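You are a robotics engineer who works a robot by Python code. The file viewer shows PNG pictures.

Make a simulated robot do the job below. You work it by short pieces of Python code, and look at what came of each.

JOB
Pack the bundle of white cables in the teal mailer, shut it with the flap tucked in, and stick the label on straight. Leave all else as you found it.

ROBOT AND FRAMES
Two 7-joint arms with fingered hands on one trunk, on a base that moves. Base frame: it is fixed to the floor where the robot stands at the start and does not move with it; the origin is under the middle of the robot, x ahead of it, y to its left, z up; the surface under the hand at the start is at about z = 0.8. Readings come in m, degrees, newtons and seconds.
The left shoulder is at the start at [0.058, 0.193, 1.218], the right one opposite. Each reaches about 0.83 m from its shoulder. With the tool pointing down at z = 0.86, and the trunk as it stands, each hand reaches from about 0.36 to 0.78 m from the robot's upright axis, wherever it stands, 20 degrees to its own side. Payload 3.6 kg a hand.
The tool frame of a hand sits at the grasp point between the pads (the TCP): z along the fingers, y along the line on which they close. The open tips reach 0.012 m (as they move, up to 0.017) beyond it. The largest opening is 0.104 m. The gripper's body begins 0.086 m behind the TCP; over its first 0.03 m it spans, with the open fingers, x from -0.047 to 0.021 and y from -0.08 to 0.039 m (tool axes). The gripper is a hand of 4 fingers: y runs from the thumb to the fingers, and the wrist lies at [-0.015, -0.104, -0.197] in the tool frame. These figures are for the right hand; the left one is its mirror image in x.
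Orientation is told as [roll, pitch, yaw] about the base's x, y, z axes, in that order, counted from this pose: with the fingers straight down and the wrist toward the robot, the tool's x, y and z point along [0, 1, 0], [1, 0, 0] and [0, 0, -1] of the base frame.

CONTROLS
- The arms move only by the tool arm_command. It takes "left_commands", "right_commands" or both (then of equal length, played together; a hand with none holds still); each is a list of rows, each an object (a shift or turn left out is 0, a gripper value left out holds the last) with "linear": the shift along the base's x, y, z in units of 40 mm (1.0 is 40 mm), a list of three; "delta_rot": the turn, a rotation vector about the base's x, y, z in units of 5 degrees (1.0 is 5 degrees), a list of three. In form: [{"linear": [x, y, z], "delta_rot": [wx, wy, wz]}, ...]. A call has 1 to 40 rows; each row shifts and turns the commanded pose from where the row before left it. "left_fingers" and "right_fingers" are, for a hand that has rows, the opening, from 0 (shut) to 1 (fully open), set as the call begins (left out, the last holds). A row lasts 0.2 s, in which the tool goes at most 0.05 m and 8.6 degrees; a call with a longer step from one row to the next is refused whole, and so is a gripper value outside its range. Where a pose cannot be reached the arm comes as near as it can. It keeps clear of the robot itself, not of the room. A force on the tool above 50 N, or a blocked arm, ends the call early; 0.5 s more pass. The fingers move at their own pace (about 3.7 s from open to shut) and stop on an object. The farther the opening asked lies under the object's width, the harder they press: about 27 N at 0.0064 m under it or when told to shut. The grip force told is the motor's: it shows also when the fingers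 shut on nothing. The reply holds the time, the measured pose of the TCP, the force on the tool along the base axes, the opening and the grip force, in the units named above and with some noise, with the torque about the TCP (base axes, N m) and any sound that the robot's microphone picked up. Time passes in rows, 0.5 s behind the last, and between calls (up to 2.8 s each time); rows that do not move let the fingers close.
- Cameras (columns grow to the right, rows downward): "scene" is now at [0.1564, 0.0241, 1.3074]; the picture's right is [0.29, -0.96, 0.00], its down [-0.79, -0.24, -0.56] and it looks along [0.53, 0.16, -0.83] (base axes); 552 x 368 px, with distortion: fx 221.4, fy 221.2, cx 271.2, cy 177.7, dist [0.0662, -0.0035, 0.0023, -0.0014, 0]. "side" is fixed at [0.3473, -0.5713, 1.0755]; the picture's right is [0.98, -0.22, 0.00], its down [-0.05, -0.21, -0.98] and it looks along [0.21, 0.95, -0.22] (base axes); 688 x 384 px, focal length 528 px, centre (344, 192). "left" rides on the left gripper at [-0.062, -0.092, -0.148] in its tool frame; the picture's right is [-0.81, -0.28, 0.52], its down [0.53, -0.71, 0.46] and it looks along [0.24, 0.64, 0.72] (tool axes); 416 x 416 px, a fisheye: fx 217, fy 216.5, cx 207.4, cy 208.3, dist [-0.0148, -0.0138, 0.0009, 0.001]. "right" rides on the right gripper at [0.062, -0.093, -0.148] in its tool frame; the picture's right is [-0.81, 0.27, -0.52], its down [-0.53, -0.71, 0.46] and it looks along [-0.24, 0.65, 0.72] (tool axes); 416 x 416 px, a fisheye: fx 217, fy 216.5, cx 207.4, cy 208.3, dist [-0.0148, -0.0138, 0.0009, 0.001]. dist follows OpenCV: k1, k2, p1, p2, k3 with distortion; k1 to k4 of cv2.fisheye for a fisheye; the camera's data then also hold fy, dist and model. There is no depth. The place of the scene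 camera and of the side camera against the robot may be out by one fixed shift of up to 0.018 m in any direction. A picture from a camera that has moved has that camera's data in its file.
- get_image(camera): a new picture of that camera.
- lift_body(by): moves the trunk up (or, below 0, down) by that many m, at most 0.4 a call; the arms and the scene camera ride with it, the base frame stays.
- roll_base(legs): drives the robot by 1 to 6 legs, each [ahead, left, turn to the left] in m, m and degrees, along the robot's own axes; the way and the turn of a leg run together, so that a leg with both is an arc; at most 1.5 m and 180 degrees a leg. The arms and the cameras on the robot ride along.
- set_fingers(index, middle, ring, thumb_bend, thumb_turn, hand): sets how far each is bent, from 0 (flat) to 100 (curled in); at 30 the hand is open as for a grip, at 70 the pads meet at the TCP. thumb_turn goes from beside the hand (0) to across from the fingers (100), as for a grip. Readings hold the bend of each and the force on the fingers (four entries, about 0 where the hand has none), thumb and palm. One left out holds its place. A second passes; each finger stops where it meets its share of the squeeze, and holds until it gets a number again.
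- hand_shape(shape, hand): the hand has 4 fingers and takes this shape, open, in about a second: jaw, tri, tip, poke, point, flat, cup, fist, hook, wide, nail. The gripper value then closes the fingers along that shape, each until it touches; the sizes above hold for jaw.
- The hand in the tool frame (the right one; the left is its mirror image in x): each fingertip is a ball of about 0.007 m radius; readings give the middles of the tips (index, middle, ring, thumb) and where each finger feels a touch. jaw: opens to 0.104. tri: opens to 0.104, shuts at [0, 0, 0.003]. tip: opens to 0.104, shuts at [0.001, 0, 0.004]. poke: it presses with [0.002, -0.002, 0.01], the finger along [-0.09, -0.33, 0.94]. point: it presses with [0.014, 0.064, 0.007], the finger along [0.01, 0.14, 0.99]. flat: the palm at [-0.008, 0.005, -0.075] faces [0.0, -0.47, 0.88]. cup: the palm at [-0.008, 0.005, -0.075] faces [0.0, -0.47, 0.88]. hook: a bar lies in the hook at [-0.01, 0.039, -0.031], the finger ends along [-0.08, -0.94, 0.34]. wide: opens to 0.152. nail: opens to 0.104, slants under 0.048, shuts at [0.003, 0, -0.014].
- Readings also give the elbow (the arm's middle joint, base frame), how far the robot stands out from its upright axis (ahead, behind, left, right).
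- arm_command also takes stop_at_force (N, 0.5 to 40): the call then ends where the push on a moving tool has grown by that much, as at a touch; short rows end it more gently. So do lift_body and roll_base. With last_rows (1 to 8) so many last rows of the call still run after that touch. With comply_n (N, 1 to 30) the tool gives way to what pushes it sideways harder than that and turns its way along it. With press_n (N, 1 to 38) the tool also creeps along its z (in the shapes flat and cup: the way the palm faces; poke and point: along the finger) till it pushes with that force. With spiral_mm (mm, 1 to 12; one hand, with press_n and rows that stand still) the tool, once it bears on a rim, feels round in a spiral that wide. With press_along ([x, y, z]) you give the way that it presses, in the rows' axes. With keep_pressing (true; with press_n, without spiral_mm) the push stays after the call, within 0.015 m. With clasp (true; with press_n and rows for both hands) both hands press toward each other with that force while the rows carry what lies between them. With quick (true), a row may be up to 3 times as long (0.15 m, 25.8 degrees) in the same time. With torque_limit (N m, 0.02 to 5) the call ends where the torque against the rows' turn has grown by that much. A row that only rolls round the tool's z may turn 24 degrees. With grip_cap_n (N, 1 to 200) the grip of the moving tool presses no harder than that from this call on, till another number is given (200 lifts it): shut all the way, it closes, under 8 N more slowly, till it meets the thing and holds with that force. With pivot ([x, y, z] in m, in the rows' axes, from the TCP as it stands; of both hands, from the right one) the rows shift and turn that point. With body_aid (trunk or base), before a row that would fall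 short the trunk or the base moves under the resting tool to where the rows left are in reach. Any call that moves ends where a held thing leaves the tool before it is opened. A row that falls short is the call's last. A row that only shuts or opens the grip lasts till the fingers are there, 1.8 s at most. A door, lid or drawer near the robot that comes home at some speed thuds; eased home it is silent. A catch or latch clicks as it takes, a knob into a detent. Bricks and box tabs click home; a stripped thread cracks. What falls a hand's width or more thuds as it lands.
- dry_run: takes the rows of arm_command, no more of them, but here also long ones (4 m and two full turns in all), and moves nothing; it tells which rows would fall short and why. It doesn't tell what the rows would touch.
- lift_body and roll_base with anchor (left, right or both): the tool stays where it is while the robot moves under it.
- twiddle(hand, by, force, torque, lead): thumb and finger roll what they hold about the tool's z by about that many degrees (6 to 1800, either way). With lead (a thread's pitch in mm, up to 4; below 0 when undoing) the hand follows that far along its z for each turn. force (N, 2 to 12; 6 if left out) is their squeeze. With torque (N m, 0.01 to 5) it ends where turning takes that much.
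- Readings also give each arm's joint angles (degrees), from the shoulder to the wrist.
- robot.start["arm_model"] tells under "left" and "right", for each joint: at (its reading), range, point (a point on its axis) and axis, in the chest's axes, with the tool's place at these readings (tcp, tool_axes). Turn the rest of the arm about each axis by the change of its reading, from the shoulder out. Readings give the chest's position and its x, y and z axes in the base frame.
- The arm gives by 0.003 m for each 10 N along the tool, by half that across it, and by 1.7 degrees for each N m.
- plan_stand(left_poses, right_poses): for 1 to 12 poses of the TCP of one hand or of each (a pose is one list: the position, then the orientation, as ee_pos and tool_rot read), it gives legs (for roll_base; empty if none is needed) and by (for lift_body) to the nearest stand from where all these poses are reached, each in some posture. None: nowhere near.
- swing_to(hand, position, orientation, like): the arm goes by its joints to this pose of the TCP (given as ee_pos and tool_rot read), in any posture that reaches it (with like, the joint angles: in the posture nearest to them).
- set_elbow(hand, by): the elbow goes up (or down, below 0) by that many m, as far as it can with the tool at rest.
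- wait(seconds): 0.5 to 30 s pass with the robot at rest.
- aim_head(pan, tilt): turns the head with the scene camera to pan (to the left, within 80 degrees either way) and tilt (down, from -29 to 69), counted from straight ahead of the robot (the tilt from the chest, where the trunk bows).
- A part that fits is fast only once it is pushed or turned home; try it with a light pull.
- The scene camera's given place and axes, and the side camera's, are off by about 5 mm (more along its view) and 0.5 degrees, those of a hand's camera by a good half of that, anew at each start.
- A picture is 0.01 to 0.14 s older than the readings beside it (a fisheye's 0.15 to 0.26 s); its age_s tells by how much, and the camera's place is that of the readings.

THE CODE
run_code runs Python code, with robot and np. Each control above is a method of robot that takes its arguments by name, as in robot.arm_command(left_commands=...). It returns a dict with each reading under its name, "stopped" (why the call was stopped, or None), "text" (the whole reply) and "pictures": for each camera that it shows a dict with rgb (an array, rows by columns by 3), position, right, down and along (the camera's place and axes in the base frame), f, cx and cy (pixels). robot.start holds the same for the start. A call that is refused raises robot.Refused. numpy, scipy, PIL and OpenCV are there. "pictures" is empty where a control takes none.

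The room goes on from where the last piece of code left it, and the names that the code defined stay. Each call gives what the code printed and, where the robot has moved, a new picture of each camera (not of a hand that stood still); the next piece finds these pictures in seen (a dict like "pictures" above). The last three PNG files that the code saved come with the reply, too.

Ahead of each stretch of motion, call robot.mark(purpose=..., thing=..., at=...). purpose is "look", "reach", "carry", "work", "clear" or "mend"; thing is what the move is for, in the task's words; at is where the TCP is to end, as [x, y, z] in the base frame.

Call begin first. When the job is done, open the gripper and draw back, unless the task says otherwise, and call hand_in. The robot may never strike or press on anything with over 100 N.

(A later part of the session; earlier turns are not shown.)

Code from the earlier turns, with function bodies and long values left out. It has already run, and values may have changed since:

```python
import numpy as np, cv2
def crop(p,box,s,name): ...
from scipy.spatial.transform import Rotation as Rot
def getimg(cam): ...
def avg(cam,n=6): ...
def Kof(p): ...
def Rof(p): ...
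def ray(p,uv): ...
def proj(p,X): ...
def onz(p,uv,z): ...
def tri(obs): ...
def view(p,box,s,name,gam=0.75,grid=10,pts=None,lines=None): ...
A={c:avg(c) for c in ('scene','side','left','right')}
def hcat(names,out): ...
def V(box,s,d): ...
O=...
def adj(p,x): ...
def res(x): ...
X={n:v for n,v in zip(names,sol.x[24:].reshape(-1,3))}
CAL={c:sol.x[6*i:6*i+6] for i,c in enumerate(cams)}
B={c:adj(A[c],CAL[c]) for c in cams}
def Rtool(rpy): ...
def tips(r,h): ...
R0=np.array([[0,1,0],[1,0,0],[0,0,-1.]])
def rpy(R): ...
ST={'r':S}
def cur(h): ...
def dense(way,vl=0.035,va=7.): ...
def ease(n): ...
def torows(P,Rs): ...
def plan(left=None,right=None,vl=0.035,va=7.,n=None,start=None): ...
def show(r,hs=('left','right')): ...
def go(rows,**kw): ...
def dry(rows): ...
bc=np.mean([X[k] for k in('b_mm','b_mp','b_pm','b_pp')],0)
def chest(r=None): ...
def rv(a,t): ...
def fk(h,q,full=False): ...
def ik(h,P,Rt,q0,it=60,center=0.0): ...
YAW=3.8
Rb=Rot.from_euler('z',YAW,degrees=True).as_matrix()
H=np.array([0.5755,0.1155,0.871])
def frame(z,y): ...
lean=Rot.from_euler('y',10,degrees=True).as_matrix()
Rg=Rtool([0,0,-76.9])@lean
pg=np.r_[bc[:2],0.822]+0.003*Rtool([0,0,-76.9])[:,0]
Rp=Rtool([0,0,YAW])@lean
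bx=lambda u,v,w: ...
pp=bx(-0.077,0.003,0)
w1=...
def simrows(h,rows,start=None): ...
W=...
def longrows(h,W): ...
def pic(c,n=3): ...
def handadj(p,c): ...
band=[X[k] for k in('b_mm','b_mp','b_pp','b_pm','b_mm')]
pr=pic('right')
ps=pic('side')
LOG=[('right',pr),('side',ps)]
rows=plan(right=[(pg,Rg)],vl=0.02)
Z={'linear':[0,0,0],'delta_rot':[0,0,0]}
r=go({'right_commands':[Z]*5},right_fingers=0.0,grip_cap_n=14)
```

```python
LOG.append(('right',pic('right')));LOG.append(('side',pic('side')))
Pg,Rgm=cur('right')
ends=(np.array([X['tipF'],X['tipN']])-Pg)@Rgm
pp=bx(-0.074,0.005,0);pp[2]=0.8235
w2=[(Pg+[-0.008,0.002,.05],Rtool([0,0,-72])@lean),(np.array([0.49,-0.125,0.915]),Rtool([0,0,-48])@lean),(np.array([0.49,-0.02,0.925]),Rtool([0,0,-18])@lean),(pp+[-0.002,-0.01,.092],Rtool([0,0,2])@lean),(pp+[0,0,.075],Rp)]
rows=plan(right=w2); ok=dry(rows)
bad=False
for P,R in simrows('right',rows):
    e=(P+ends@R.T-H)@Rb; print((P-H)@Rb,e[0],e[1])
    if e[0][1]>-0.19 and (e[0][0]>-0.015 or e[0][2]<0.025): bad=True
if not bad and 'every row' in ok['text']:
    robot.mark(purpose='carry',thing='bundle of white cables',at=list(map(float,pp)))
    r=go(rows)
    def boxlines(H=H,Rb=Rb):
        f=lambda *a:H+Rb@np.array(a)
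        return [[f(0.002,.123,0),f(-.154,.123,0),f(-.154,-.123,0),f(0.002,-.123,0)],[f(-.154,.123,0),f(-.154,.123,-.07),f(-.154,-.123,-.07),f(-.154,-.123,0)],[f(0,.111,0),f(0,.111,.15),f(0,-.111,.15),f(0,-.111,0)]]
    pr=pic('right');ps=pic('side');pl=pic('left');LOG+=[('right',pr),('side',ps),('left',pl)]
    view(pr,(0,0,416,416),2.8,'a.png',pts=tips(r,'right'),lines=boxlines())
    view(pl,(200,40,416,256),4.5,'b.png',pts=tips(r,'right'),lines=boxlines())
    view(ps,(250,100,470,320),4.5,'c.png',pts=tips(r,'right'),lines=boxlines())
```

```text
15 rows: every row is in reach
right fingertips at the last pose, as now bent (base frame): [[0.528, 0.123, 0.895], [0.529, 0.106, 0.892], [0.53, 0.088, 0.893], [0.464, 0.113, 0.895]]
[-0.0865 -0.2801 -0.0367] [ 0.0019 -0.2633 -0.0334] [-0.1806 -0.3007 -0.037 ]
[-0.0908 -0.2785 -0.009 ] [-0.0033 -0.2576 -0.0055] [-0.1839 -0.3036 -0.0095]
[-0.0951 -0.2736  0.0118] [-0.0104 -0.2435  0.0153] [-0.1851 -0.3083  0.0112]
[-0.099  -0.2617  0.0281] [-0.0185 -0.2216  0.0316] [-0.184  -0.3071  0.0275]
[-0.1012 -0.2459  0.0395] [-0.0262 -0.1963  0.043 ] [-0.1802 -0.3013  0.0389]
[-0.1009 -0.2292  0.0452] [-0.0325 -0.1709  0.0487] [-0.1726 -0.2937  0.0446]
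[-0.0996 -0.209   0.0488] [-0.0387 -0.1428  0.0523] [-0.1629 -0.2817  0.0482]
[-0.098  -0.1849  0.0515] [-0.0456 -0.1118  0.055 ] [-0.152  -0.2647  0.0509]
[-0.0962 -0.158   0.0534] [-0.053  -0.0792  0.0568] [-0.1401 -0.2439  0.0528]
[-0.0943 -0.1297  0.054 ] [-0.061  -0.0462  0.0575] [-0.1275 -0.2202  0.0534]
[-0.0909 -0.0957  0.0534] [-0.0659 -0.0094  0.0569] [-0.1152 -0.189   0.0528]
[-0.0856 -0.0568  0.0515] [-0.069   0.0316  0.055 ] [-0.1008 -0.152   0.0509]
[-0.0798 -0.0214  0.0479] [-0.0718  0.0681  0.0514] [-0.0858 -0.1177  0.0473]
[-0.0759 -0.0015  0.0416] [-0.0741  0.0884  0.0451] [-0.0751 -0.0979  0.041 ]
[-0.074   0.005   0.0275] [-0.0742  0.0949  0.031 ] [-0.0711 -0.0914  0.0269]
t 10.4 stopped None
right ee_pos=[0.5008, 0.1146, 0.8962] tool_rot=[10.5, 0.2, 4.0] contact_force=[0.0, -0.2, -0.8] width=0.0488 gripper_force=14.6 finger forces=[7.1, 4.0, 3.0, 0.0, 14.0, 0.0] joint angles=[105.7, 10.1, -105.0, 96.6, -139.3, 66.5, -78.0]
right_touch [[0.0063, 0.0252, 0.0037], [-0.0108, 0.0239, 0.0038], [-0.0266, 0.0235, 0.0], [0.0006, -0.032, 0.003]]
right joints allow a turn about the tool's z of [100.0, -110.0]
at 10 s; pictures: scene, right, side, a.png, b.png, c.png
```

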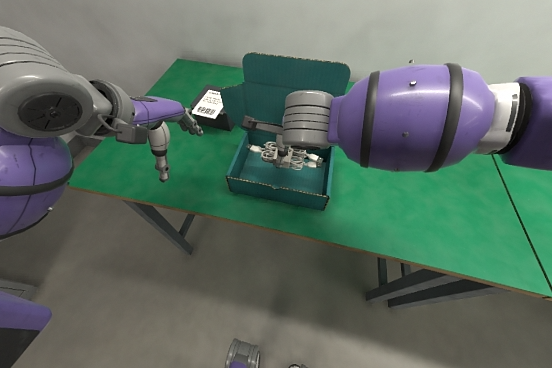

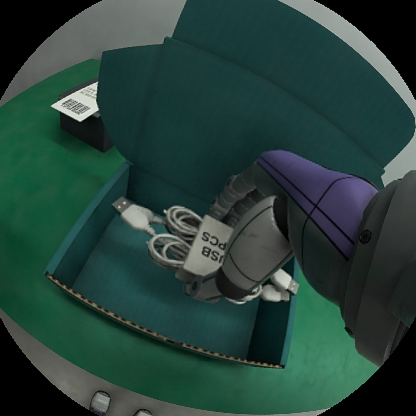

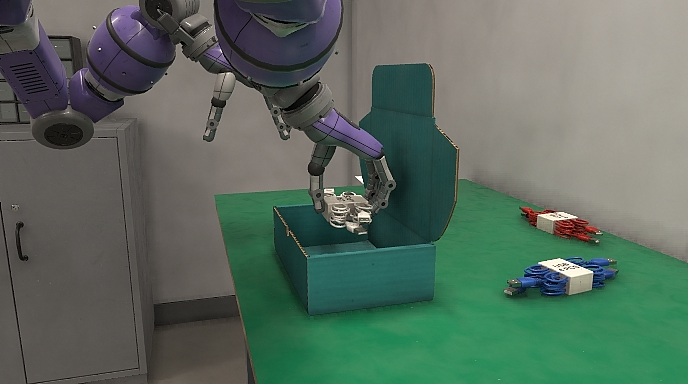

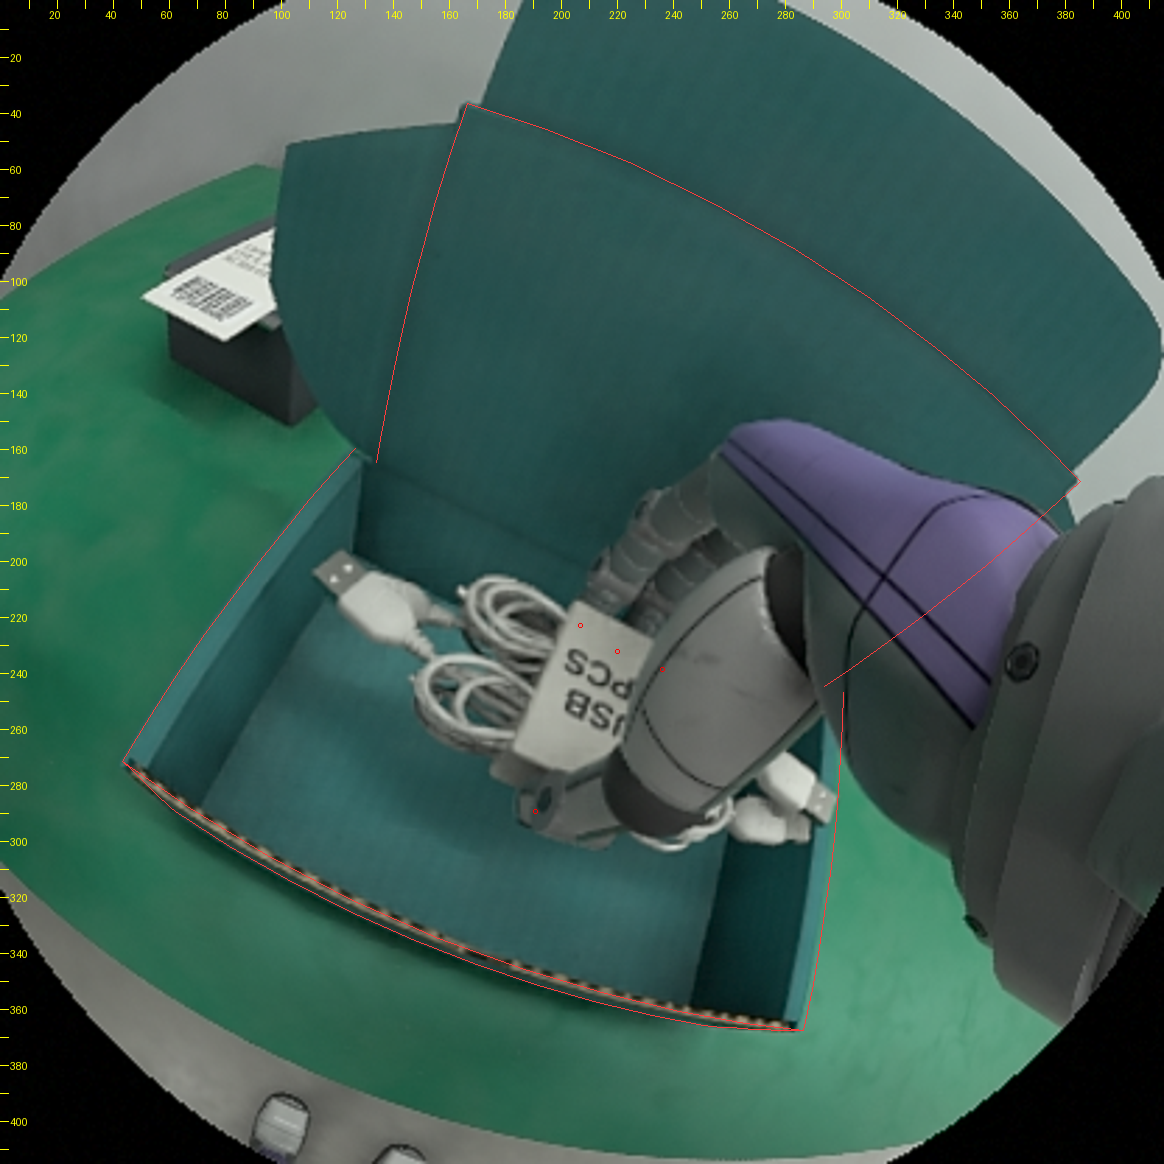

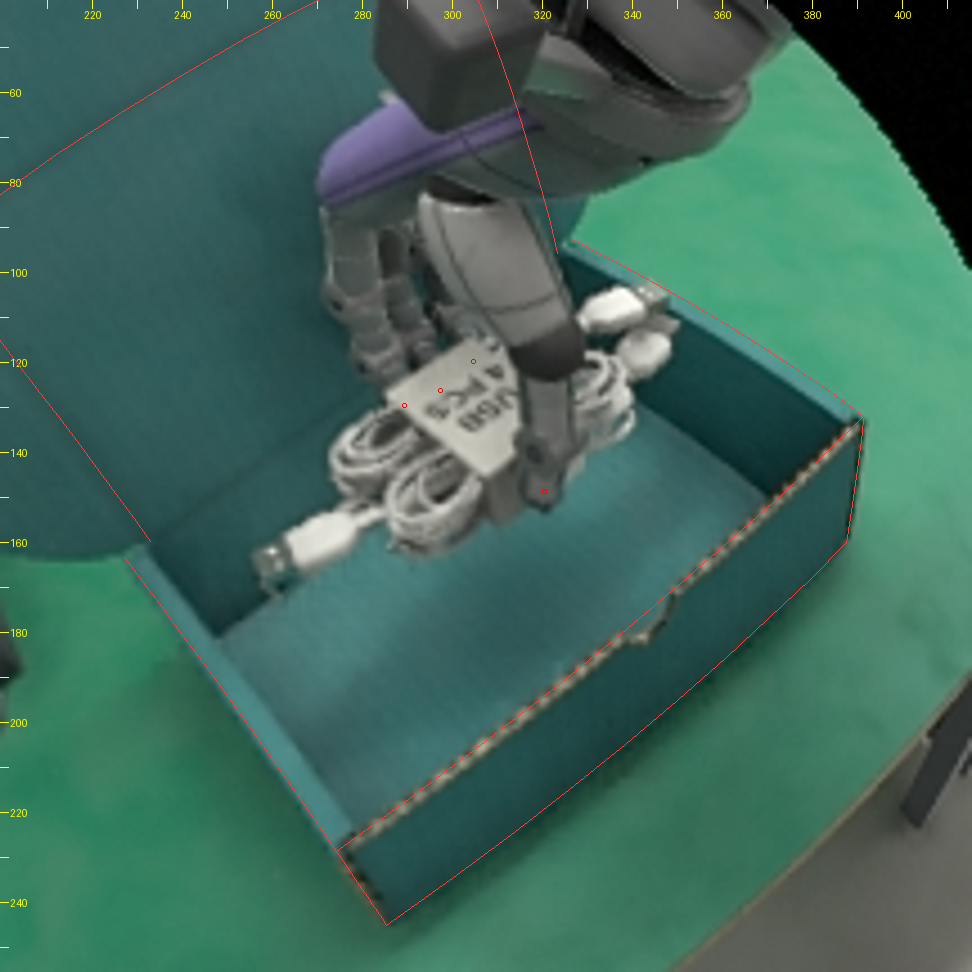

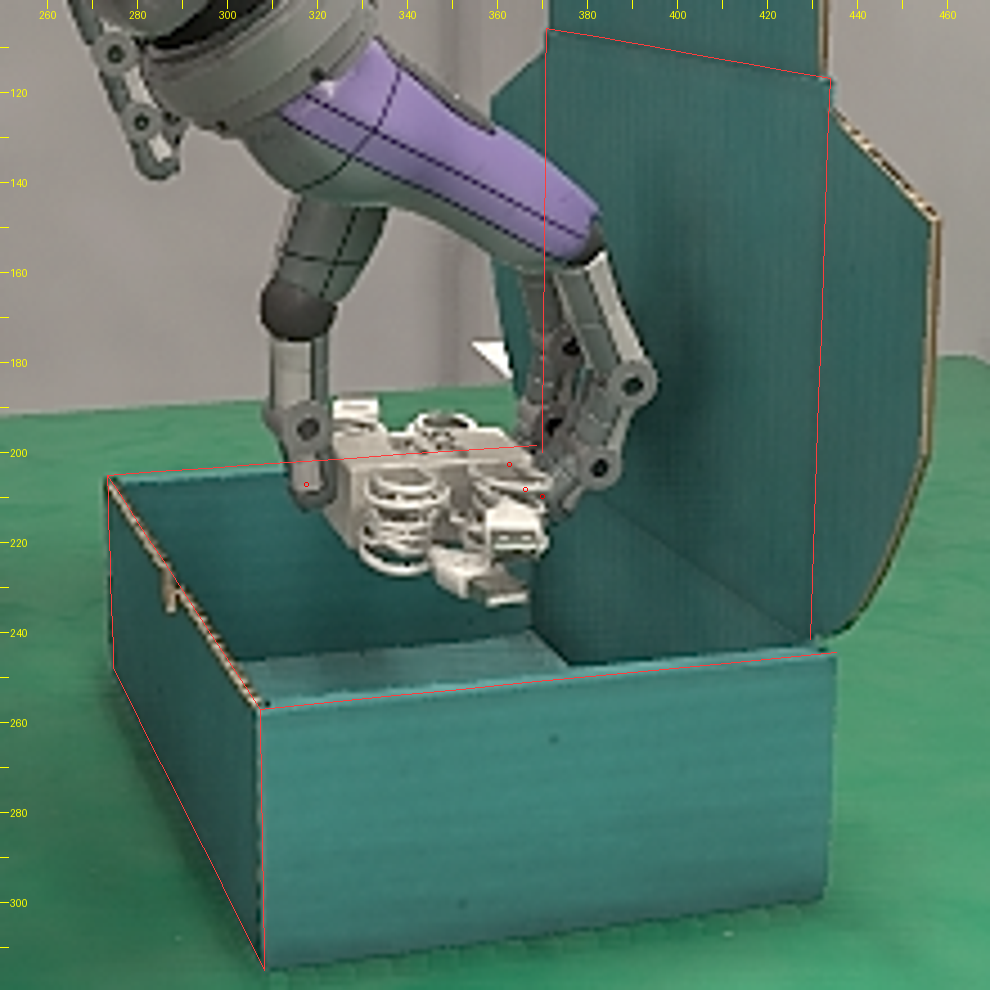

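```python
uv=lambda box,s,x,y:(x/s+box[0]-.5,y/s+box[1]-.5)
e1,_=tri([(pr,uv((0,0),2.8,328,560)),(pl,uv((200,40),4.5,258,560))]);e2,_2=tri([(pr,uv((0,0),2.8,835,805)),(pl,uv((200,40),4.5,657,292)),(ps,uv((250,100),4.5,516,535))])
e1=(e1-H)@Rb;e2=(e2-H)@Rb;print(e1,e2,_,_2)
lab1,_=tri([(pr,uv((0,0),2.8,141,296)),(B['side'],O['side']['labFL']),(B['scene'],O['scene']['labFL'])]);print(lab1,_)
print(onz(pr,uv((0,0),2.8,225,342),lab1[2]),onz(B['scene'],uv((180,40),6,213,473),lab1[2]),onz(B['scene'],uv((180,40),6,170,297),lab1[2]),onz(B['left'],uv((140,0),4.5,143,696),lab1[2]))
if e1[1]<0.106 and e2[1]>-0.106:
    pp=bx(-0.078,0.004-(e1[1]+e2[1])/2,0);pp[2]=0.8225;print(pp)
    r=go(plan(right=[(pp,Rtool([9.8,0,YAW]))],vl=0.022))
    print(r['right_ft_torque'])
```

```text
[-0.0736  0.0898  0.0332] [-0.0771 -0.0926  0.0304] [np.float64(0.2), np.float64(0.2)] [np.float64(2.4), np.float64(2.1), np.float64(0.4)]
[0.5853 0.4101 0.876 ] [np.float64(2.0), np.float64(0.7), np.float64(1.7)]
[0.5845 0.3348 0.876 ] [0.5833 0.3327 0.876 ] [0.7006 0.4122 0.876 ] [0.6988 0.3337 0.876 ]
[0.4973 0.1157 0.8225]
t 11.9 stopped None
right ee_pos=[0.4959, 0.114, 0.8262] tool_rot=[9.6, -0.4, 4.1] contact_force=[-0.1, 0.6, -0.8] width=0.0488 gripper_force=13.9 finger forces=[7.2, 4.0, 2.9, 0.0, 14.0, 0.0] joint angles=[98.2, 7.3, -109.5, 89.9, -147.9, 62.6, -74.9]
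right_touch [[0.0057, 0.0241, 0.0038], [-0.0099, 0.0238, 0.0035], [-0.0257, 0.0225, -0.0003], [-0.0004, -0.0322, 0.0029]]
right joints allow a turn about the tool's z of [90.0, -100.0]
[0.04, 0.04, -0.01]
at 12 s; pictures: scene, right, side
```

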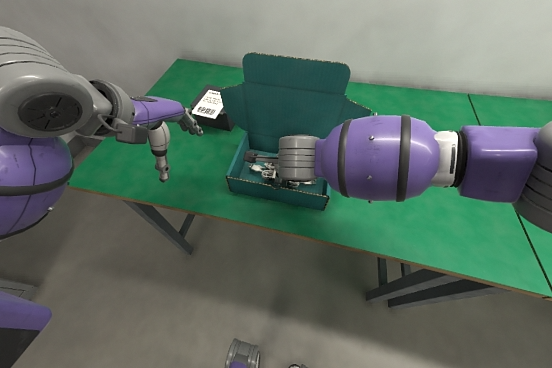

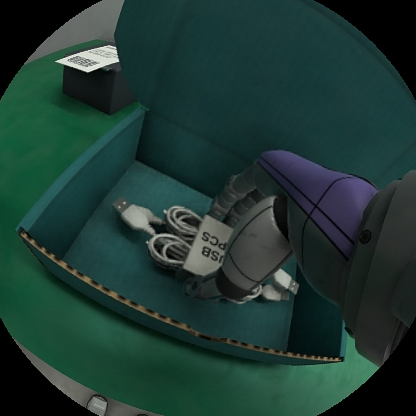

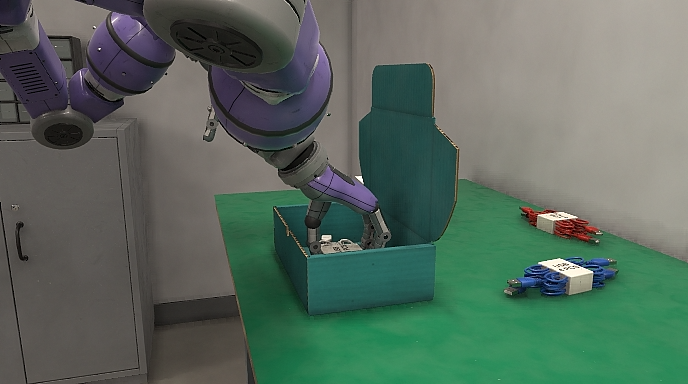

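```python
LOG.append(('right',pic('right')))
r=go({'right_commands':[{'linear':[0,0.025,-0.0045/0.04]}]})
robot.mark(purpose='clear',thing='bundle of white cables',at=[0.496,0.115,0.822])
r=go({'right_commands':[Z]},right_fingers=0.66)
print(r['right_fingertips'])
view(LOG[-1][1],(40,25,150,125),9,'a.png')
```

```text
t 12.5 stopped None
right ee_pos=[0.4956, 0.1166, 0.8213] tool_rot=[9.6, -0.5, 4.1] contact_force=[0.6, 0.6, -1.2] width=0.0484 gripper_force=14.0 finger forces=[7.2, 4.9, 2.1, 0.0, 14.2, 0.1] joint angles=[97.6, 7.0, -109.8, 89.1, -148.4, 62.3, -74.8]
right_touch [[0.0062, 0.0249, 0.0047], [-0.0103, 0.0237, 0.0044], [-0.0263, 0.0239, 0.0017], [-0.0008, -0.0323, 0.0021]]
right joints allow a turn about the tool's z of [90.0, -100.0]
t 13.7 stopped None
right ee_pos=[0.4957, 0.1162, 0.8215] tool_rot=[9.6, -0.5, 4.1] contact_force=[-1.0, -0.5, 0.5] width=0.0675 gripper_force=0.0 finger forces=[0.1, 0.1, 0.0, 0.1, 0.1, 0.0] joint angles=[97.6, 7.0, -109.8, 89.2, -148.4, 62.3, -74.8]
left_mean force [0.07, -0.14, 0.27]
right_mean force [0.05, 0.01, -0.56]
right joints allow a turn about the tool's z of [90.0, -100.0]
[[0.0064, 0.0415, 0.0035], [-0.0104, 0.0414, 0.0041], [-0.0279, 0.0423, 0.0009], [0.0, -0.0429, 0.0039]]
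at 14 s; pictures: scene, right, side, a.png
```

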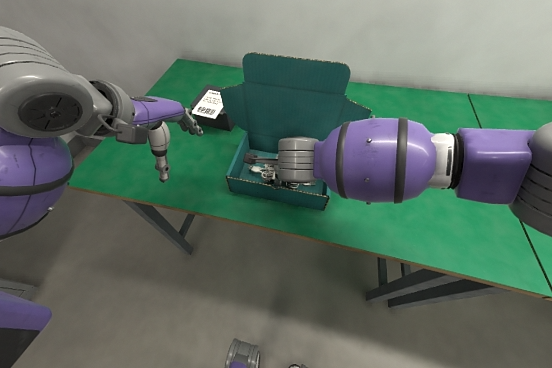

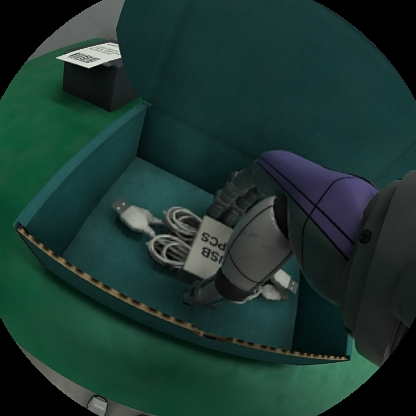

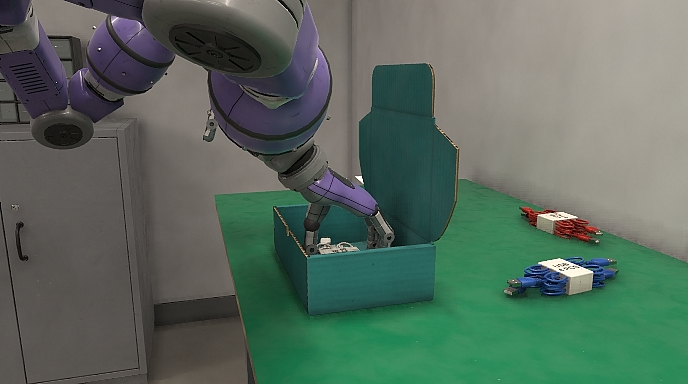

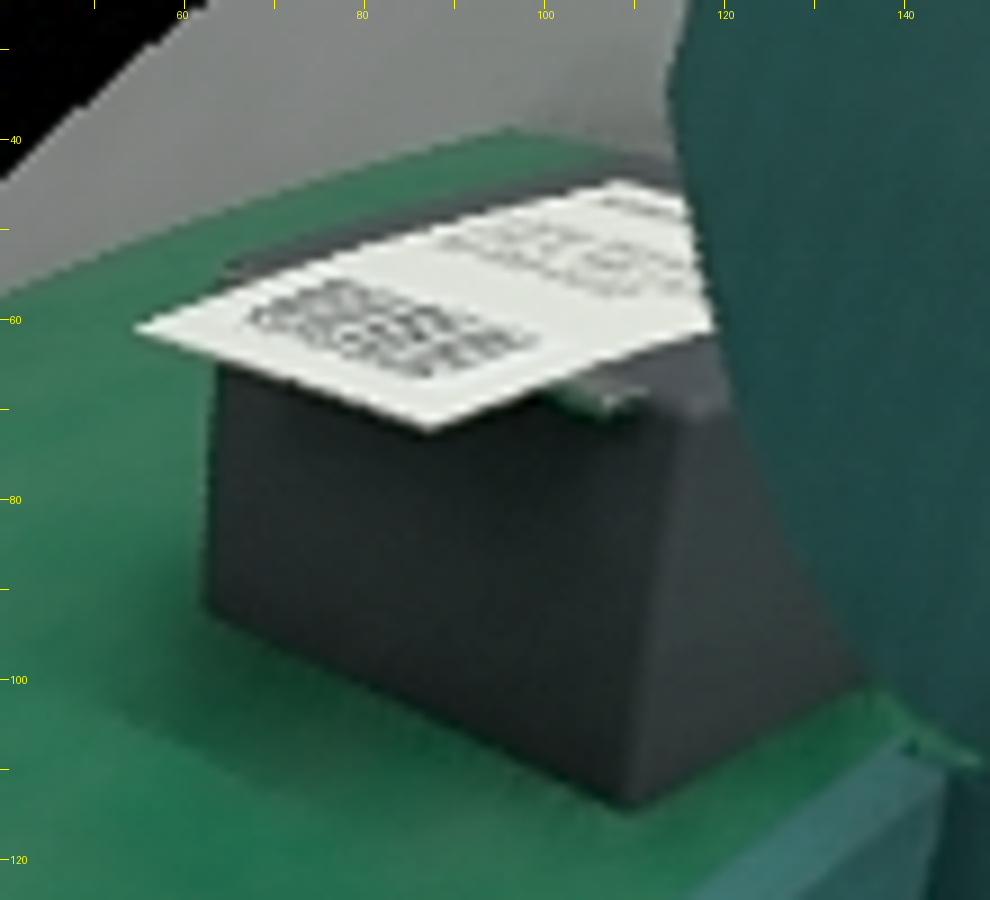

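```python
SG={'right':-1,'left':1}
def mir(h,t): return np.array(t,float)*([1,1,1] if h=='right' else [-1,1,1])
def Rhand(h,psi,pitch=0,roll=0): return Rb@Rot.from_euler('ZYX',[-SG[h]*psi,pitch,-SG[h]*roll],degrees=True).as_matrix()@R0
def at_tip(h,C,R,tip): return (bx(*C)-R@np.array(tip),R)
idx={h:mir(h,[0.02,0.103,-0.025]) for h in SG}
Wn={}
for h in SG:
    s=SG[h];R=Rhand(h,38,-10)
    Wn[h]=[at_tip(h,(0.026,s*0.185,0.09),R,idx[h]),at_tip(h,(-0.03,s*0.15,0.09),Rhand(h,32,-10),idx[h]),at_tip(h,(-0.047,s*0.09,0.09),Rhand(h,25,-10),idx[h])]
    print(h,Wn[h][0][0],rpy(R))
    q=ST['r'][h+'_joint angles']
    for P,R in Wn[h]:
        q,e,el=ik(h,P,R,q,center=.1);print(q.round(0),e,el)
Pc,Rc=cur('right')
wr=[(Pc+[0,0,.06],Rc),(Pc+[-0.008,-0.025,.11],Rhand('right',5,-3,6)),Wn['right'][0]]
wl=[Wn['left'][0]]
rows=plan(left=wl,right=wr);dry(rows)
rows2=plan(left=Wn['left'][1:],right=Wn['right'][1:],start={h:Wn[h][0] for h in SG})
dry({k:rows[k]+rows2[k] for k in rows})
for P,R in simrows('right',rows): print((P+R@[0.01,.07,-.03]-H)@Rb,(P+R@[-0.04,.07,-.03]-H)@Rb,(P+R@[0,-.05,.011]-H)@Rb)
```

```text
right [ 0.5547 -0.147   0.9185] [  0.  -10.   41.8]
[ 127.   48. -133.  101. -114.   11. -148.] 2.4903701529494597e-16 [ 0.2812 -0.4114  1.2521]
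[  96.   58.  -94.  120. -140.   40. -133.] 3.581990516485897e-16 [ 0.2395 -0.4426  1.16  ]
[  88.   46.  -88.  127. -154.   61. -116.] 1.6051414001111925e-16 [ 0.2724 -0.3998  1.1193]
left [0.5201 0.3729 0.9185] [  0.  -10.  -34.2]
[ 37.  54.  -1.  90.  80. -64. -37.] 3.3525643600285106e-16 [0.1306 0.4423 1.0455]
[ 15.  59.   8. 113.  71. -54. -15.] 3.4137724370462565e-16 [0.0641 0.4599 1.0572]
[ 16.  56.  -1. 128.  48. -57.  13.] 2.8731906298797257e-16 [0.0642 0.4509 1.0431]
13 rows: every row is in reach
left fingertips at the last pose, as now bent (base frame): [[0.564, 0.336, 0.926], [0.574, 0.349, 0.925], [0.584, 0.363, 0.929], [0.472, 0.405, 0.906]]
right fingertips at the last pose, as now bent (base frame): [[0.582, -0.115, 0.92], [0.593, -0.128, 0.92], [0.605, -0.141, 0.923], [0.524, -0.175, 0.907]]
19 rows: every row is in reach
left fingertips at the last pose, as now bent (base frame): [[0.49, 0.229, 0.926], [0.498, 0.245, 0.925], [0.504, 0.261, 0.929], [0.385, 0.277, 0.906]]
right fingertips at the last pose, as now bent (base frame): [[0.493, -0.017, 0.92], [0.501, -0.032, 0.92], [0.51, -0.047, 0.923], [0.423, -0.062, 0.907]]
[-0.0099  0.0112 -0.0043] [-0.0095 -0.0381 -0.0126] [-0.1295  0.0076 -0.0474]
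[-0.0099  0.0112  0.0215] [-0.0095 -0.0381  0.0132] [-0.1295  0.0076 -0.0216]
[-0.011   0.0113  0.0537] [-0.0099 -0.0381  0.0459] [-0.1302  0.0054  0.0096]
[-0.0193  0.0008  0.089 ] [-0.0158 -0.0488  0.083 ] [-0.1369 -0.012   0.0421]
[-0.0232 -0.0133  0.0957] [-0.0165 -0.0626  0.0907] [-0.1386 -0.0341  0.0464]
[-0.0247 -0.0297  0.0968] [-0.0144 -0.0784  0.0923] [-0.1373 -0.059   0.0454]
[-0.0248 -0.0495  0.0975] [-0.0109 -0.0974  0.0936] [-0.1339 -0.0873  0.0442]
[-0.0233 -0.073   0.0977] [-0.0059 -0.1197  0.0945] [-0.1283 -0.1189  0.0426]
[-0.0199 -0.1001  0.0973] [ 0.0009 -0.1455  0.0947] [-0.1202 -0.1539  0.0404]
[-0.0145 -0.1312  0.0959] [ 0.0096 -0.1749  0.0941] [-0.1095 -0.1924  0.0376]
[-0.0068 -0.1661  0.0936] [ 0.0205 -0.208   0.0926] [-0.0959 -0.2344  0.0338]
[ 0.0012 -0.197   0.0909] [ 0.0309 -0.2373  0.0905] [-0.0828 -0.2707  0.0301]
[ 0.0059 -0.2134  0.0892] [ 0.0366 -0.2528  0.0892] [-0.0755 -0.2897  0.028 ]
at 14 s; pictures: scene, side
```

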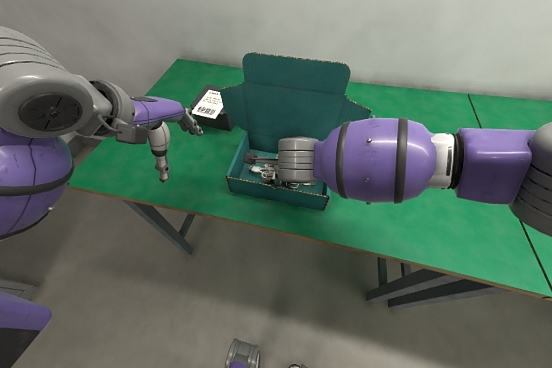

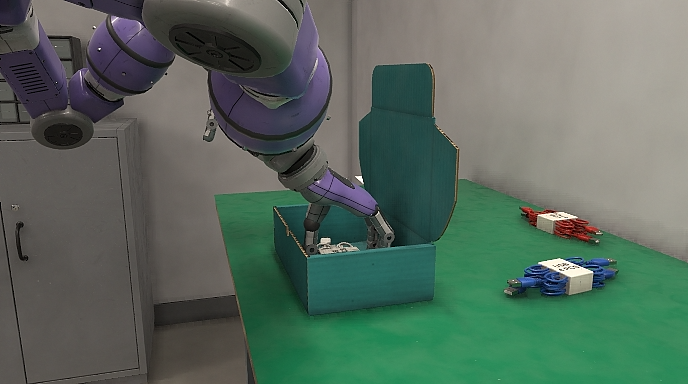

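```python
for h in SG: Wn[h][0]=at_tip(h,(0.024,SG[h]*0.188,0.09),Rhand(h,35,-10),idx[h])
kn=[0.0,.07,-.03]
wr=[(Pc+[0,0,.06],Rc),(Pc+[-0.012,-0.025,.105],Rhand('right',5,-3,6)),at_tip('right',(-0.03,-0.185,0.092),Rhand('right',27,-9,1),kn),Wn['right'][0]]
rows=plan(left=[Wn['left'][0]],right=wr);ok=dry(rows)
bad=False
for P,R in simrows('right',rows):
    for t in([0.018,.067,-.03],[-.01,.069,-.03],[-0.04,.067,-.03]):
        e=(P+R@t-H)@Rb
        if e[1]>-0.18 and e[0]>-0.008: bad=True;print(e)
if not bad and 'every row' in ok['text']:
    robot.mark(purpose='reach',thing='side wings of the teal mailer',at=list(map(float,Wn['right'][0][0])))
    r=go(rows)
    try: r=robot.hand_shape(shape='flat',hand='both')
    except robot.Refused as e:
        print(e)
        r=robot.hand_shape(shape='flat',hand='left');r=robot.hand_shape(shape='flat',hand='right')
    ST['r']=r;show(r)
    for h in SG: print(h,r[h+'_fingertips'],r[h+'_bend'],(tips(r,h)-H)@Rb,Wn[h][0][0])
    def look(log=True):
        global pr,ps,pl,pc
        pr=pic('right');ps=pic('side');pl=pic('left');pc=pic('scene')
        if log: LOG.extend([('right',pr),('side',ps),('left',pl),('scene',pc)])
    look();T=np.r_[tips(r,'left'),tips(r,'right')]
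    view(pr,(0,0,416,416),2.4,'t1.png',pts=T,lines=boxlines());view(pl,(0,0,416,416),2.4,'t2.png',pts=T,lines=boxlines());hcat(['t2.png','t1.png'],'a.png')
    view(pc,(150,30,430,230),4,'b.png',pts=T,lines=boxlines())
    view(ps,(250,50,520,320),4,'c.png',pts=T,lines=boxlines())
```

```text
13 rows: every row is in reach
left fingertips at the last pose, as now bent (base frame): [[0.56, 0.337, 0.926], [0.57, 0.351, 0.925], [0.579, 0.365, 0.929], [0.464, 0.402, 0.906]]
right fingertips at the last pose, as now bent (base frame): [[0.578, -0.117, 0.92], [0.589, -0.13, 0.92], [0.6, -0.143, 0.923], [0.517, -0.173, 0.907]]
t 16.8 stopped None
left ee_pos=[0.5138, 0.3721, 0.9193] tool_rot=[0.0, -10.1, -31.0] contact_force=[1.0, 0.0, 0.6] width=0.1036 gripper_force=0.1 finger forces=[0.0, 0.0, 0.0, 0.1, 0.0, 0.0] joint angles=[34.9, 47.8, 7.1, 94.1, 72.9, -69.1, -33.3]
right ee_pos=[0.5506, -0.1468, 0.9173] tool_rot=[0.1, -10.0, 38.5] contact_force=[-0.2, 0.2, 1.3] width=0.0672 gripper_force=0.1 finger forces=[0.0, 0.0, 0.1, 0.1, 0.1, 0.0] joint angles=[123.9, 50.6, -127.5, 103.7, -124.8, 16.3, -138.0]
left joints allow a turn about the tool's z of [140.0, -250.0]
right joints allow a turn about the tool's z of [350.0, 0.0]
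no such shape or hand
t 18.6 stopped None
left ee_pos=[0.5136, 0.3721, 0.9193] tool_rot=[0.0, -10.2, -31.0] contact_force=[0.7, -1.0, -0.6] width=0.0 gripper_force=0.1 finger forces=[0.0, 0.0, 0.1, 0.0, 0.1, 0.0] joint angles=[34.8, 47.8, 7.1, 94.2, 72.7, -69.1, -33.2]
right ee_pos=[0.5513, -0.1468, 0.9165] tool_rot=[0.1, -10.0, 38.2] contact_force=[-0.4, -0.4, 0.8] width=0.096 gripper_force=0.2 finger forces=[0.1, 0.0, 0.0, 0.1, 0.0, 0.0] joint angles=[123.7, 50.7, -127.4, 103.7, -124.9, 16.4, -137.9]
right [[0.0106, 0.0923, -0.0202], [-0.0108, 0.1039, -0.0168], [-0.0327, 0.0911, -0.0175], [0.0466, 0.0519, -0.045]] [4.0, 2.0, 6.0, 73.0, 23.0] [[ 0.0246 -0.202   0.0814]
 [ 0.0466 -0.2129  0.0801]
 [ 0.0485 -0.2382  0.0785]
 [-0.0321 -0.1973  0.0989]] [ 0.5488 -0.1469  0.9185]
left [[-0.0106, 0.0938, -0.0213], [0.0099, 0.1066, -0.0192], [0.0332, 0.0985, -0.0249], [-0.0403, 0.0562, -0.0476]] [1.0, 0.0, 0.0, 70.0, 0.0] [[ 0.0219  0.2009  0.0859]
 [ 0.0443  0.2103  0.0861]
 [ 0.0502  0.2346  0.0902]
 [-0.0293  0.2003  0.1051]] [0.5143 0.3721 0.9185]
at 19 s; pictures: scene, right, left, side, a.png, b.png, c.png
```

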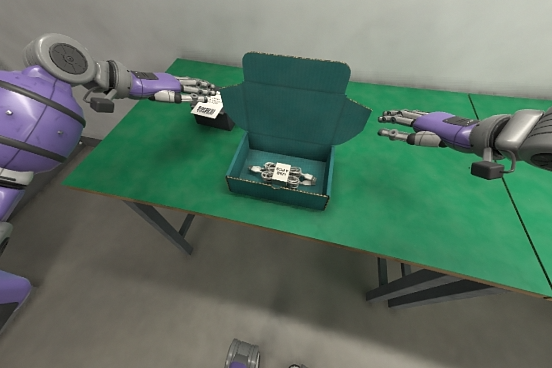

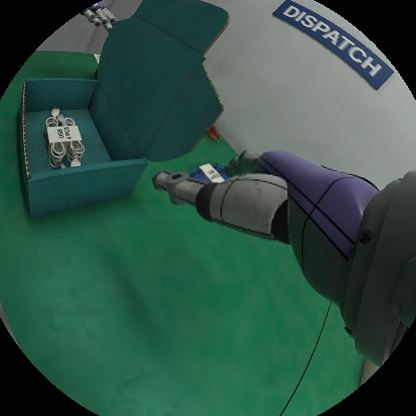

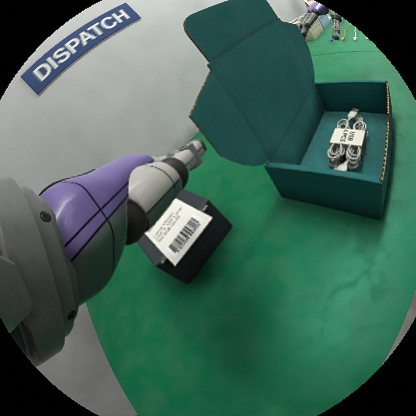

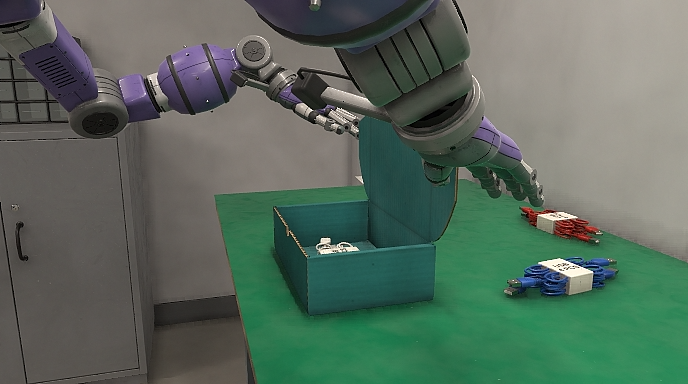

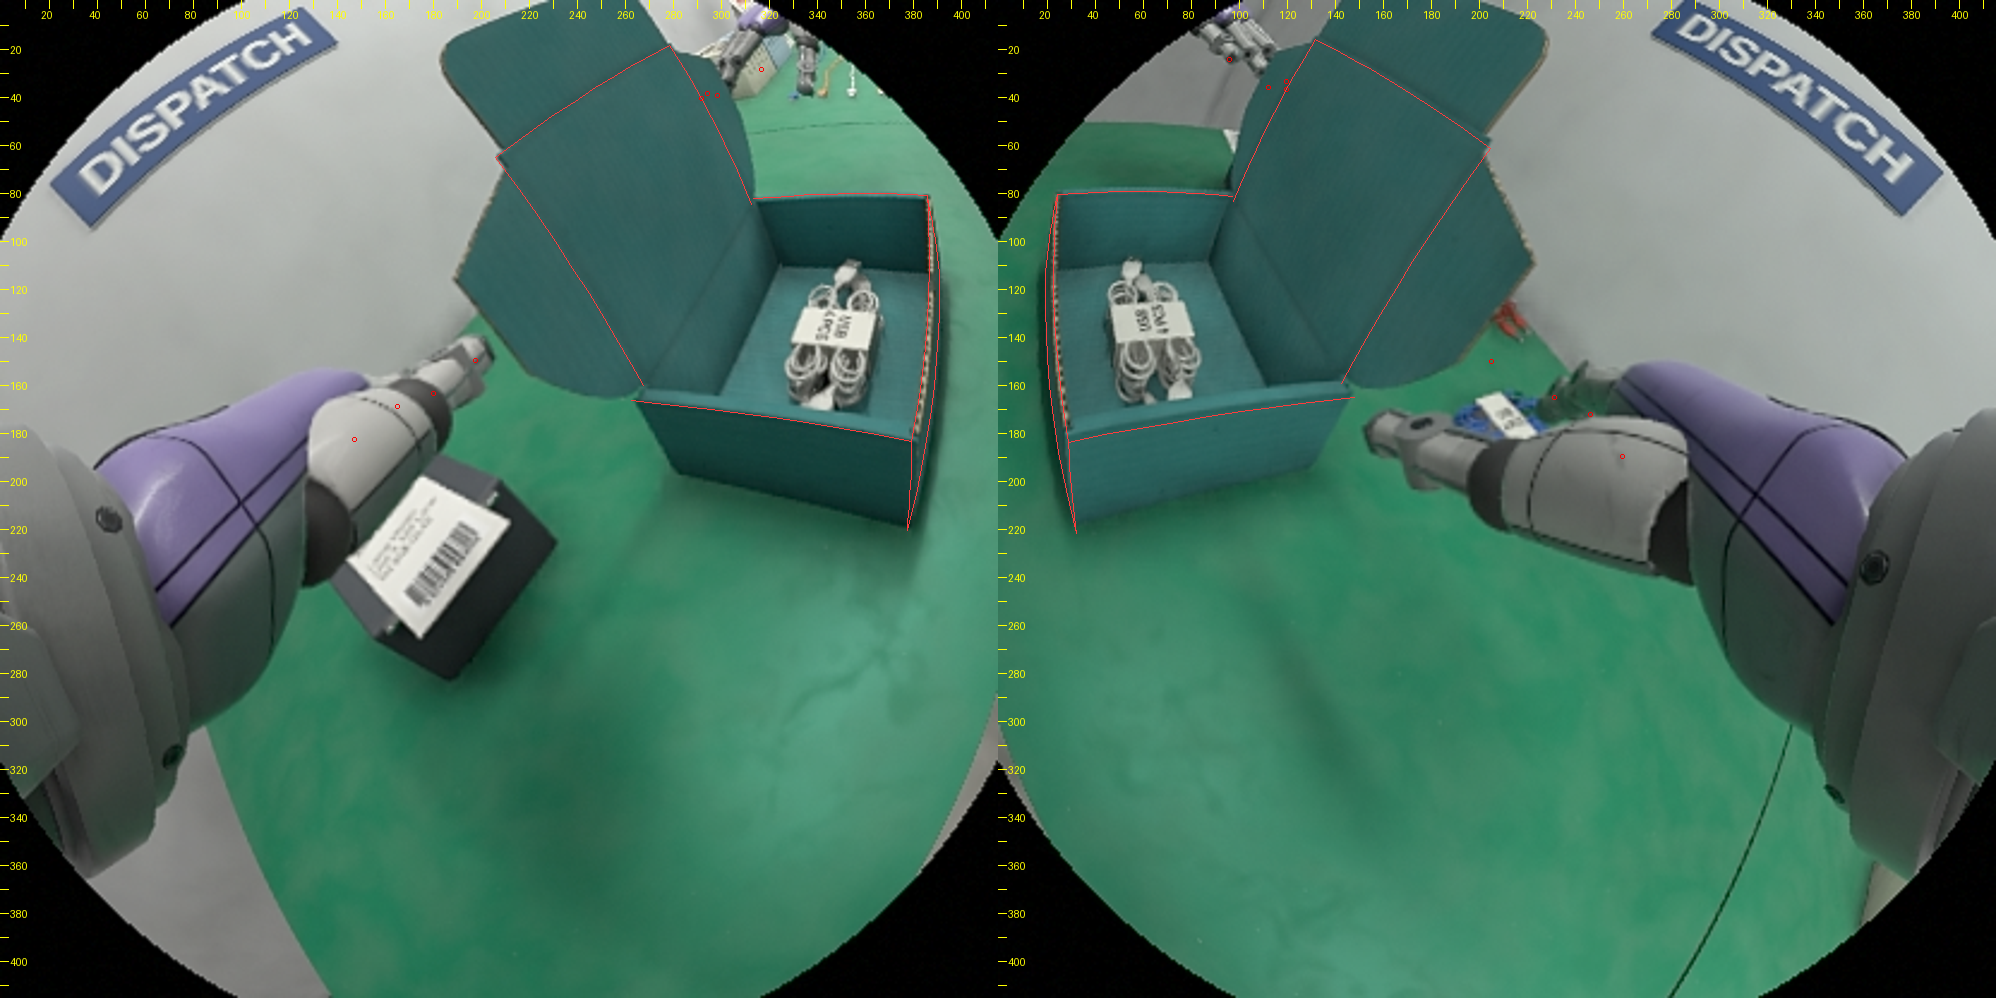

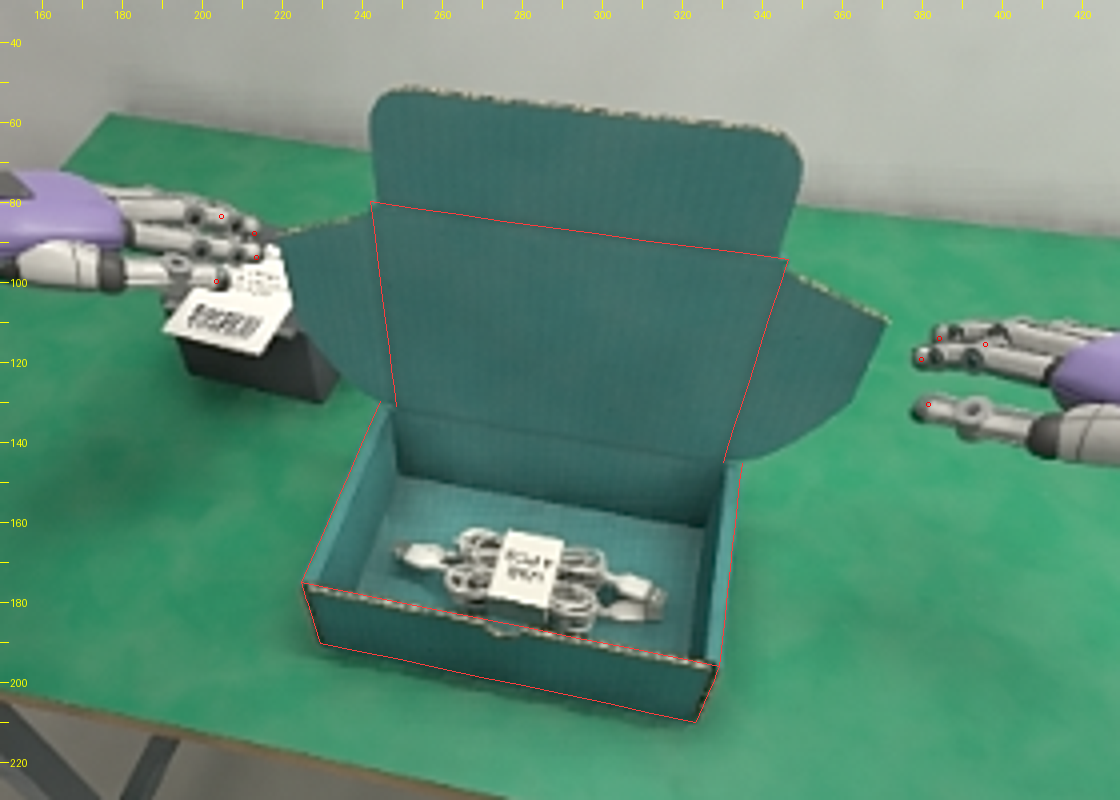

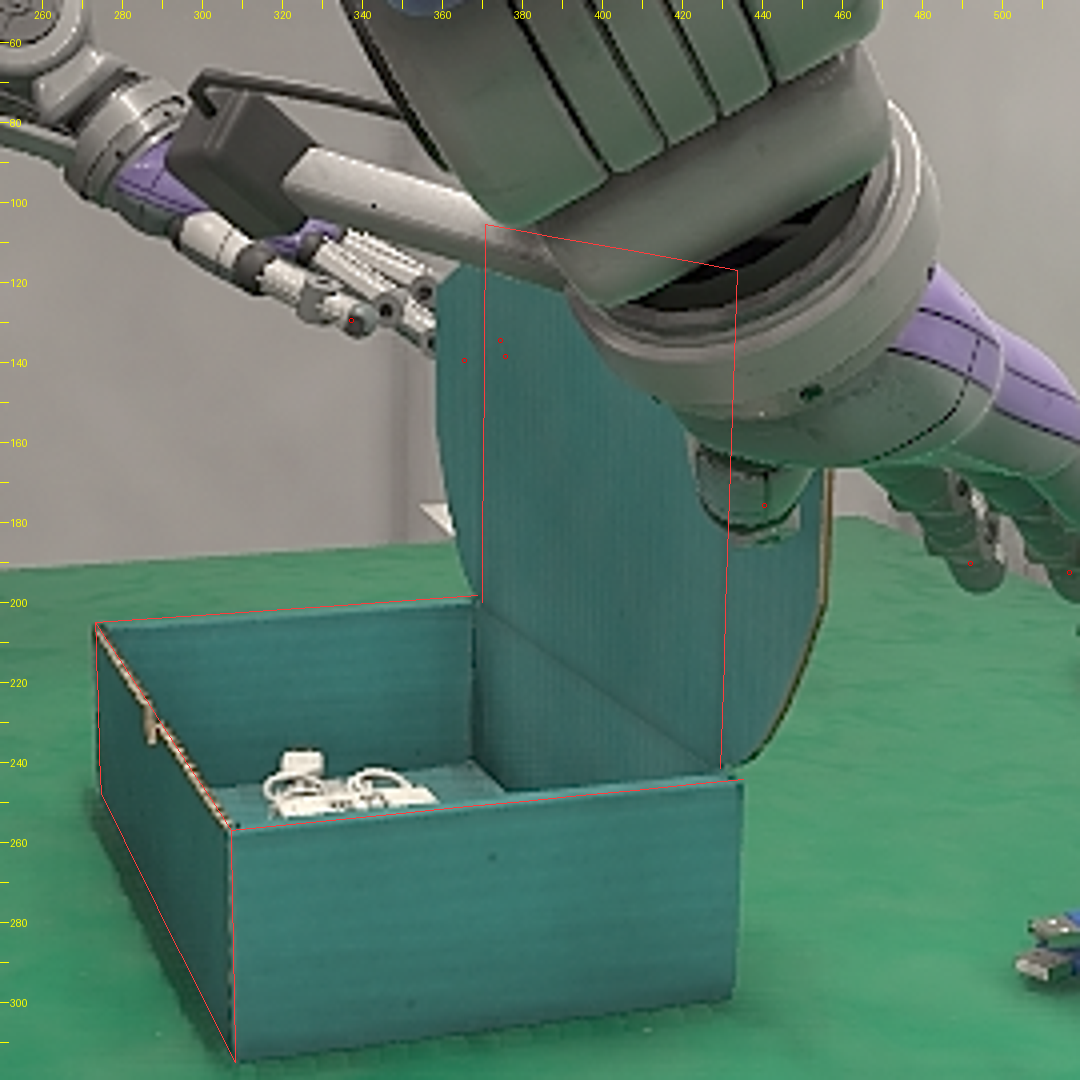

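```python
H=H+[0,0.0015,0]
idx={h:mir(h,[0.0106,0.0938,-0.0213]) for h in SG}; mid={h:mir(h,[-0.0099,0.1066,-0.0192]) for h in SG}
def wingpose(h,a,w=0.085):
    psi=np.interp(a,[0,50,125],[35,33,18]); ar,pr_=np.radians(a),np.radians(psi)
    d=np.array([-np.sin(ar),-np.cos(ar)]);n=np.array([np.cos(ar),-np.sin(ar)]);f=np.array([np.cos(pr_),np.sin(pr_)]);m=np.array([np.sin(pr_),-np.cos(pr_)])
    h0=np.array([0.0,-0.111])
    C=h0+0.058*d+0.0015*n+0.013*f+0.0075*m if a<90-psi else h0+0.045*d+0.009*n
    return at_tip(h,(C[0],-SG[h]*C[1],w),Rhand(h,psi,-10),idx[h])
def seg(h,As): return [wingpose(h,a) for a in As]
pre={h:(wingpose(h,0)[0]+Rb@[0.007,0,0],wingpose(h,0)[1]) for h in SG}
rows=plan(**{h:[pre[h]]+seg(h,range(0,51,10)) for h in SG},vl=0.009)
rows2=plan(**{h:seg(h,[60,70,80,90,100,110,120,128]) for h in SG},vl=0.01,start={h:wingpose(h,50) for h in SG})
ok=dry({k:rows[k]+rows2[k] for k in rows})
def lidlines(beta=0,aL=0,aR=0,phi=0):
    b=np.radians(beta);e=np.array([-np.sin(b),0,np.cos(b)]);nn=np.array([-np.cos(b),0,-np.sin(b)]);vv=np.array([0,1.,0]);out=[]
    out.append([bx(*p) for p in(.111*vv,.111*vv+.15*e,-.111*vv+.15*e,-.111*vv)])
    for s,a in((1,aL),(-1,aR)):
        d=s*vv*np.cos(np.radians(a))+nn*np.sin(np.radians(a))
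        out.append([bx(*(s*.111*vv+r_*d+w*e)) for r_,w in((0,.003),(.02,.011),(.04,.031),(.059,.064),(.059,.122),(0,.143))])
    g=e*np.cos(np.radians(phi))+nn*np.sin(np.radians(phi))
    out.append([bx(*(.15*e+s*.107*vv+r_*g)) for s,r_ in((1,0),(1,.062),(-1,.062),(-1,0))])
    return out+boxlines(H,Rb)[:2]
def views(L=None,sb=(250,50,520,330),cb=(170,30,400,230)):
    T=np.r_[tips(ST['r'],'left'),tips(ST['r'],'right')]
    view(pr,(0,0,330,330),2.6,'t1.png',pts=T,lines=L);view(pl,(86,0,416,330),2.6,'t2.png',pts=T,lines=L);hcat(['t2.png','t1.png'],'a.png')
    view(pc,cb,4,'t1.png',pts=T,lines=L);view(ps,sb,3,'t2.png',pts=T,lines=L);hcat(['t1.png','t2.png'],'b.png')
def rep():
    r=ST['r']
    for h in SG: print(h,'tips in box',((tips(r,h)-H)@Rb).round(4).tolist())
if 'every row' in ok['text']:
    robot.mark(purpose='work',thing='side wings of the teal mailer',at=list(map(float,wingpose('right',125)[0])))
    r=go(rows);rep();look();views(lidlines(0,50,50,0))
```

```text
24 rows: every row is in reach
left fingertips at the last pose, as now bent (base frame): [[0.529, 0.203, 0.955], [0.546, 0.221, 0.955], [0.543, 0.245, 0.958], [0.481, 0.185, 0.974]]
right fingertips at the last pose, as now bent (base frame): [[0.538, 0.024, 0.954], [0.557, 0.008, 0.954], [0.553, -0.016, 0.952], [0.485, 0.04, 0.972]]
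t 21.7 stopped None
left ee_pos=[0.4655, 0.3177, 0.9181] tool_rot=[-0.2, -9.9, -29.1] contact_force=[-0.7, 3.4, -0.4] width=0.096 gripper_force=0.0 finger forces=[3.9, 0.0, 0.1, 0.0, 0.0, 0.1] joint angles=[21.6, 46.2, 11.4, 113.2, 65.6, -67.4, -19.3]
right ee_pos=[0.4913, -0.0948, 0.9197] tool_rot=[0.3, -10.1, 36.4] contact_force=[0.3, -4.0, -0.1] width=0.096 gripper_force=0.1 finger forces=[3.0, 0.0, 0.1, 0.1, 0.0, 0.1] joint angles=[112.4, 53.8, -113.1, 119.5, -145.5, 34.5, -120.0]
left_touch [[-0.0194, 0.0937, -0.0433], None, None, None]
right_touch [[0.019, 0.0689, -0.0545], None, None, None]
left joints allow a turn about the tool's z of [180.0, -270.0]
right joints allow a turn about the tool's z of [340.0, -20.0]
right tips in box [[-0.0304, -0.1458, 0.0891], [-0.0064, -0.1601, 0.086], [-0.0036, -0.1842, 0.0893], [-0.0783, -0.1459, 0.105]]
left tips in box [[-0.0262, 0.1459, 0.0952], [-0.0056, 0.1607, 0.0843], [-0.0005, 0.1851, 0.0884], [-0.0787, 0.1482, 0.1038]]
at 22 s; pictures: scene, right, left, side, a.png, b.png
```

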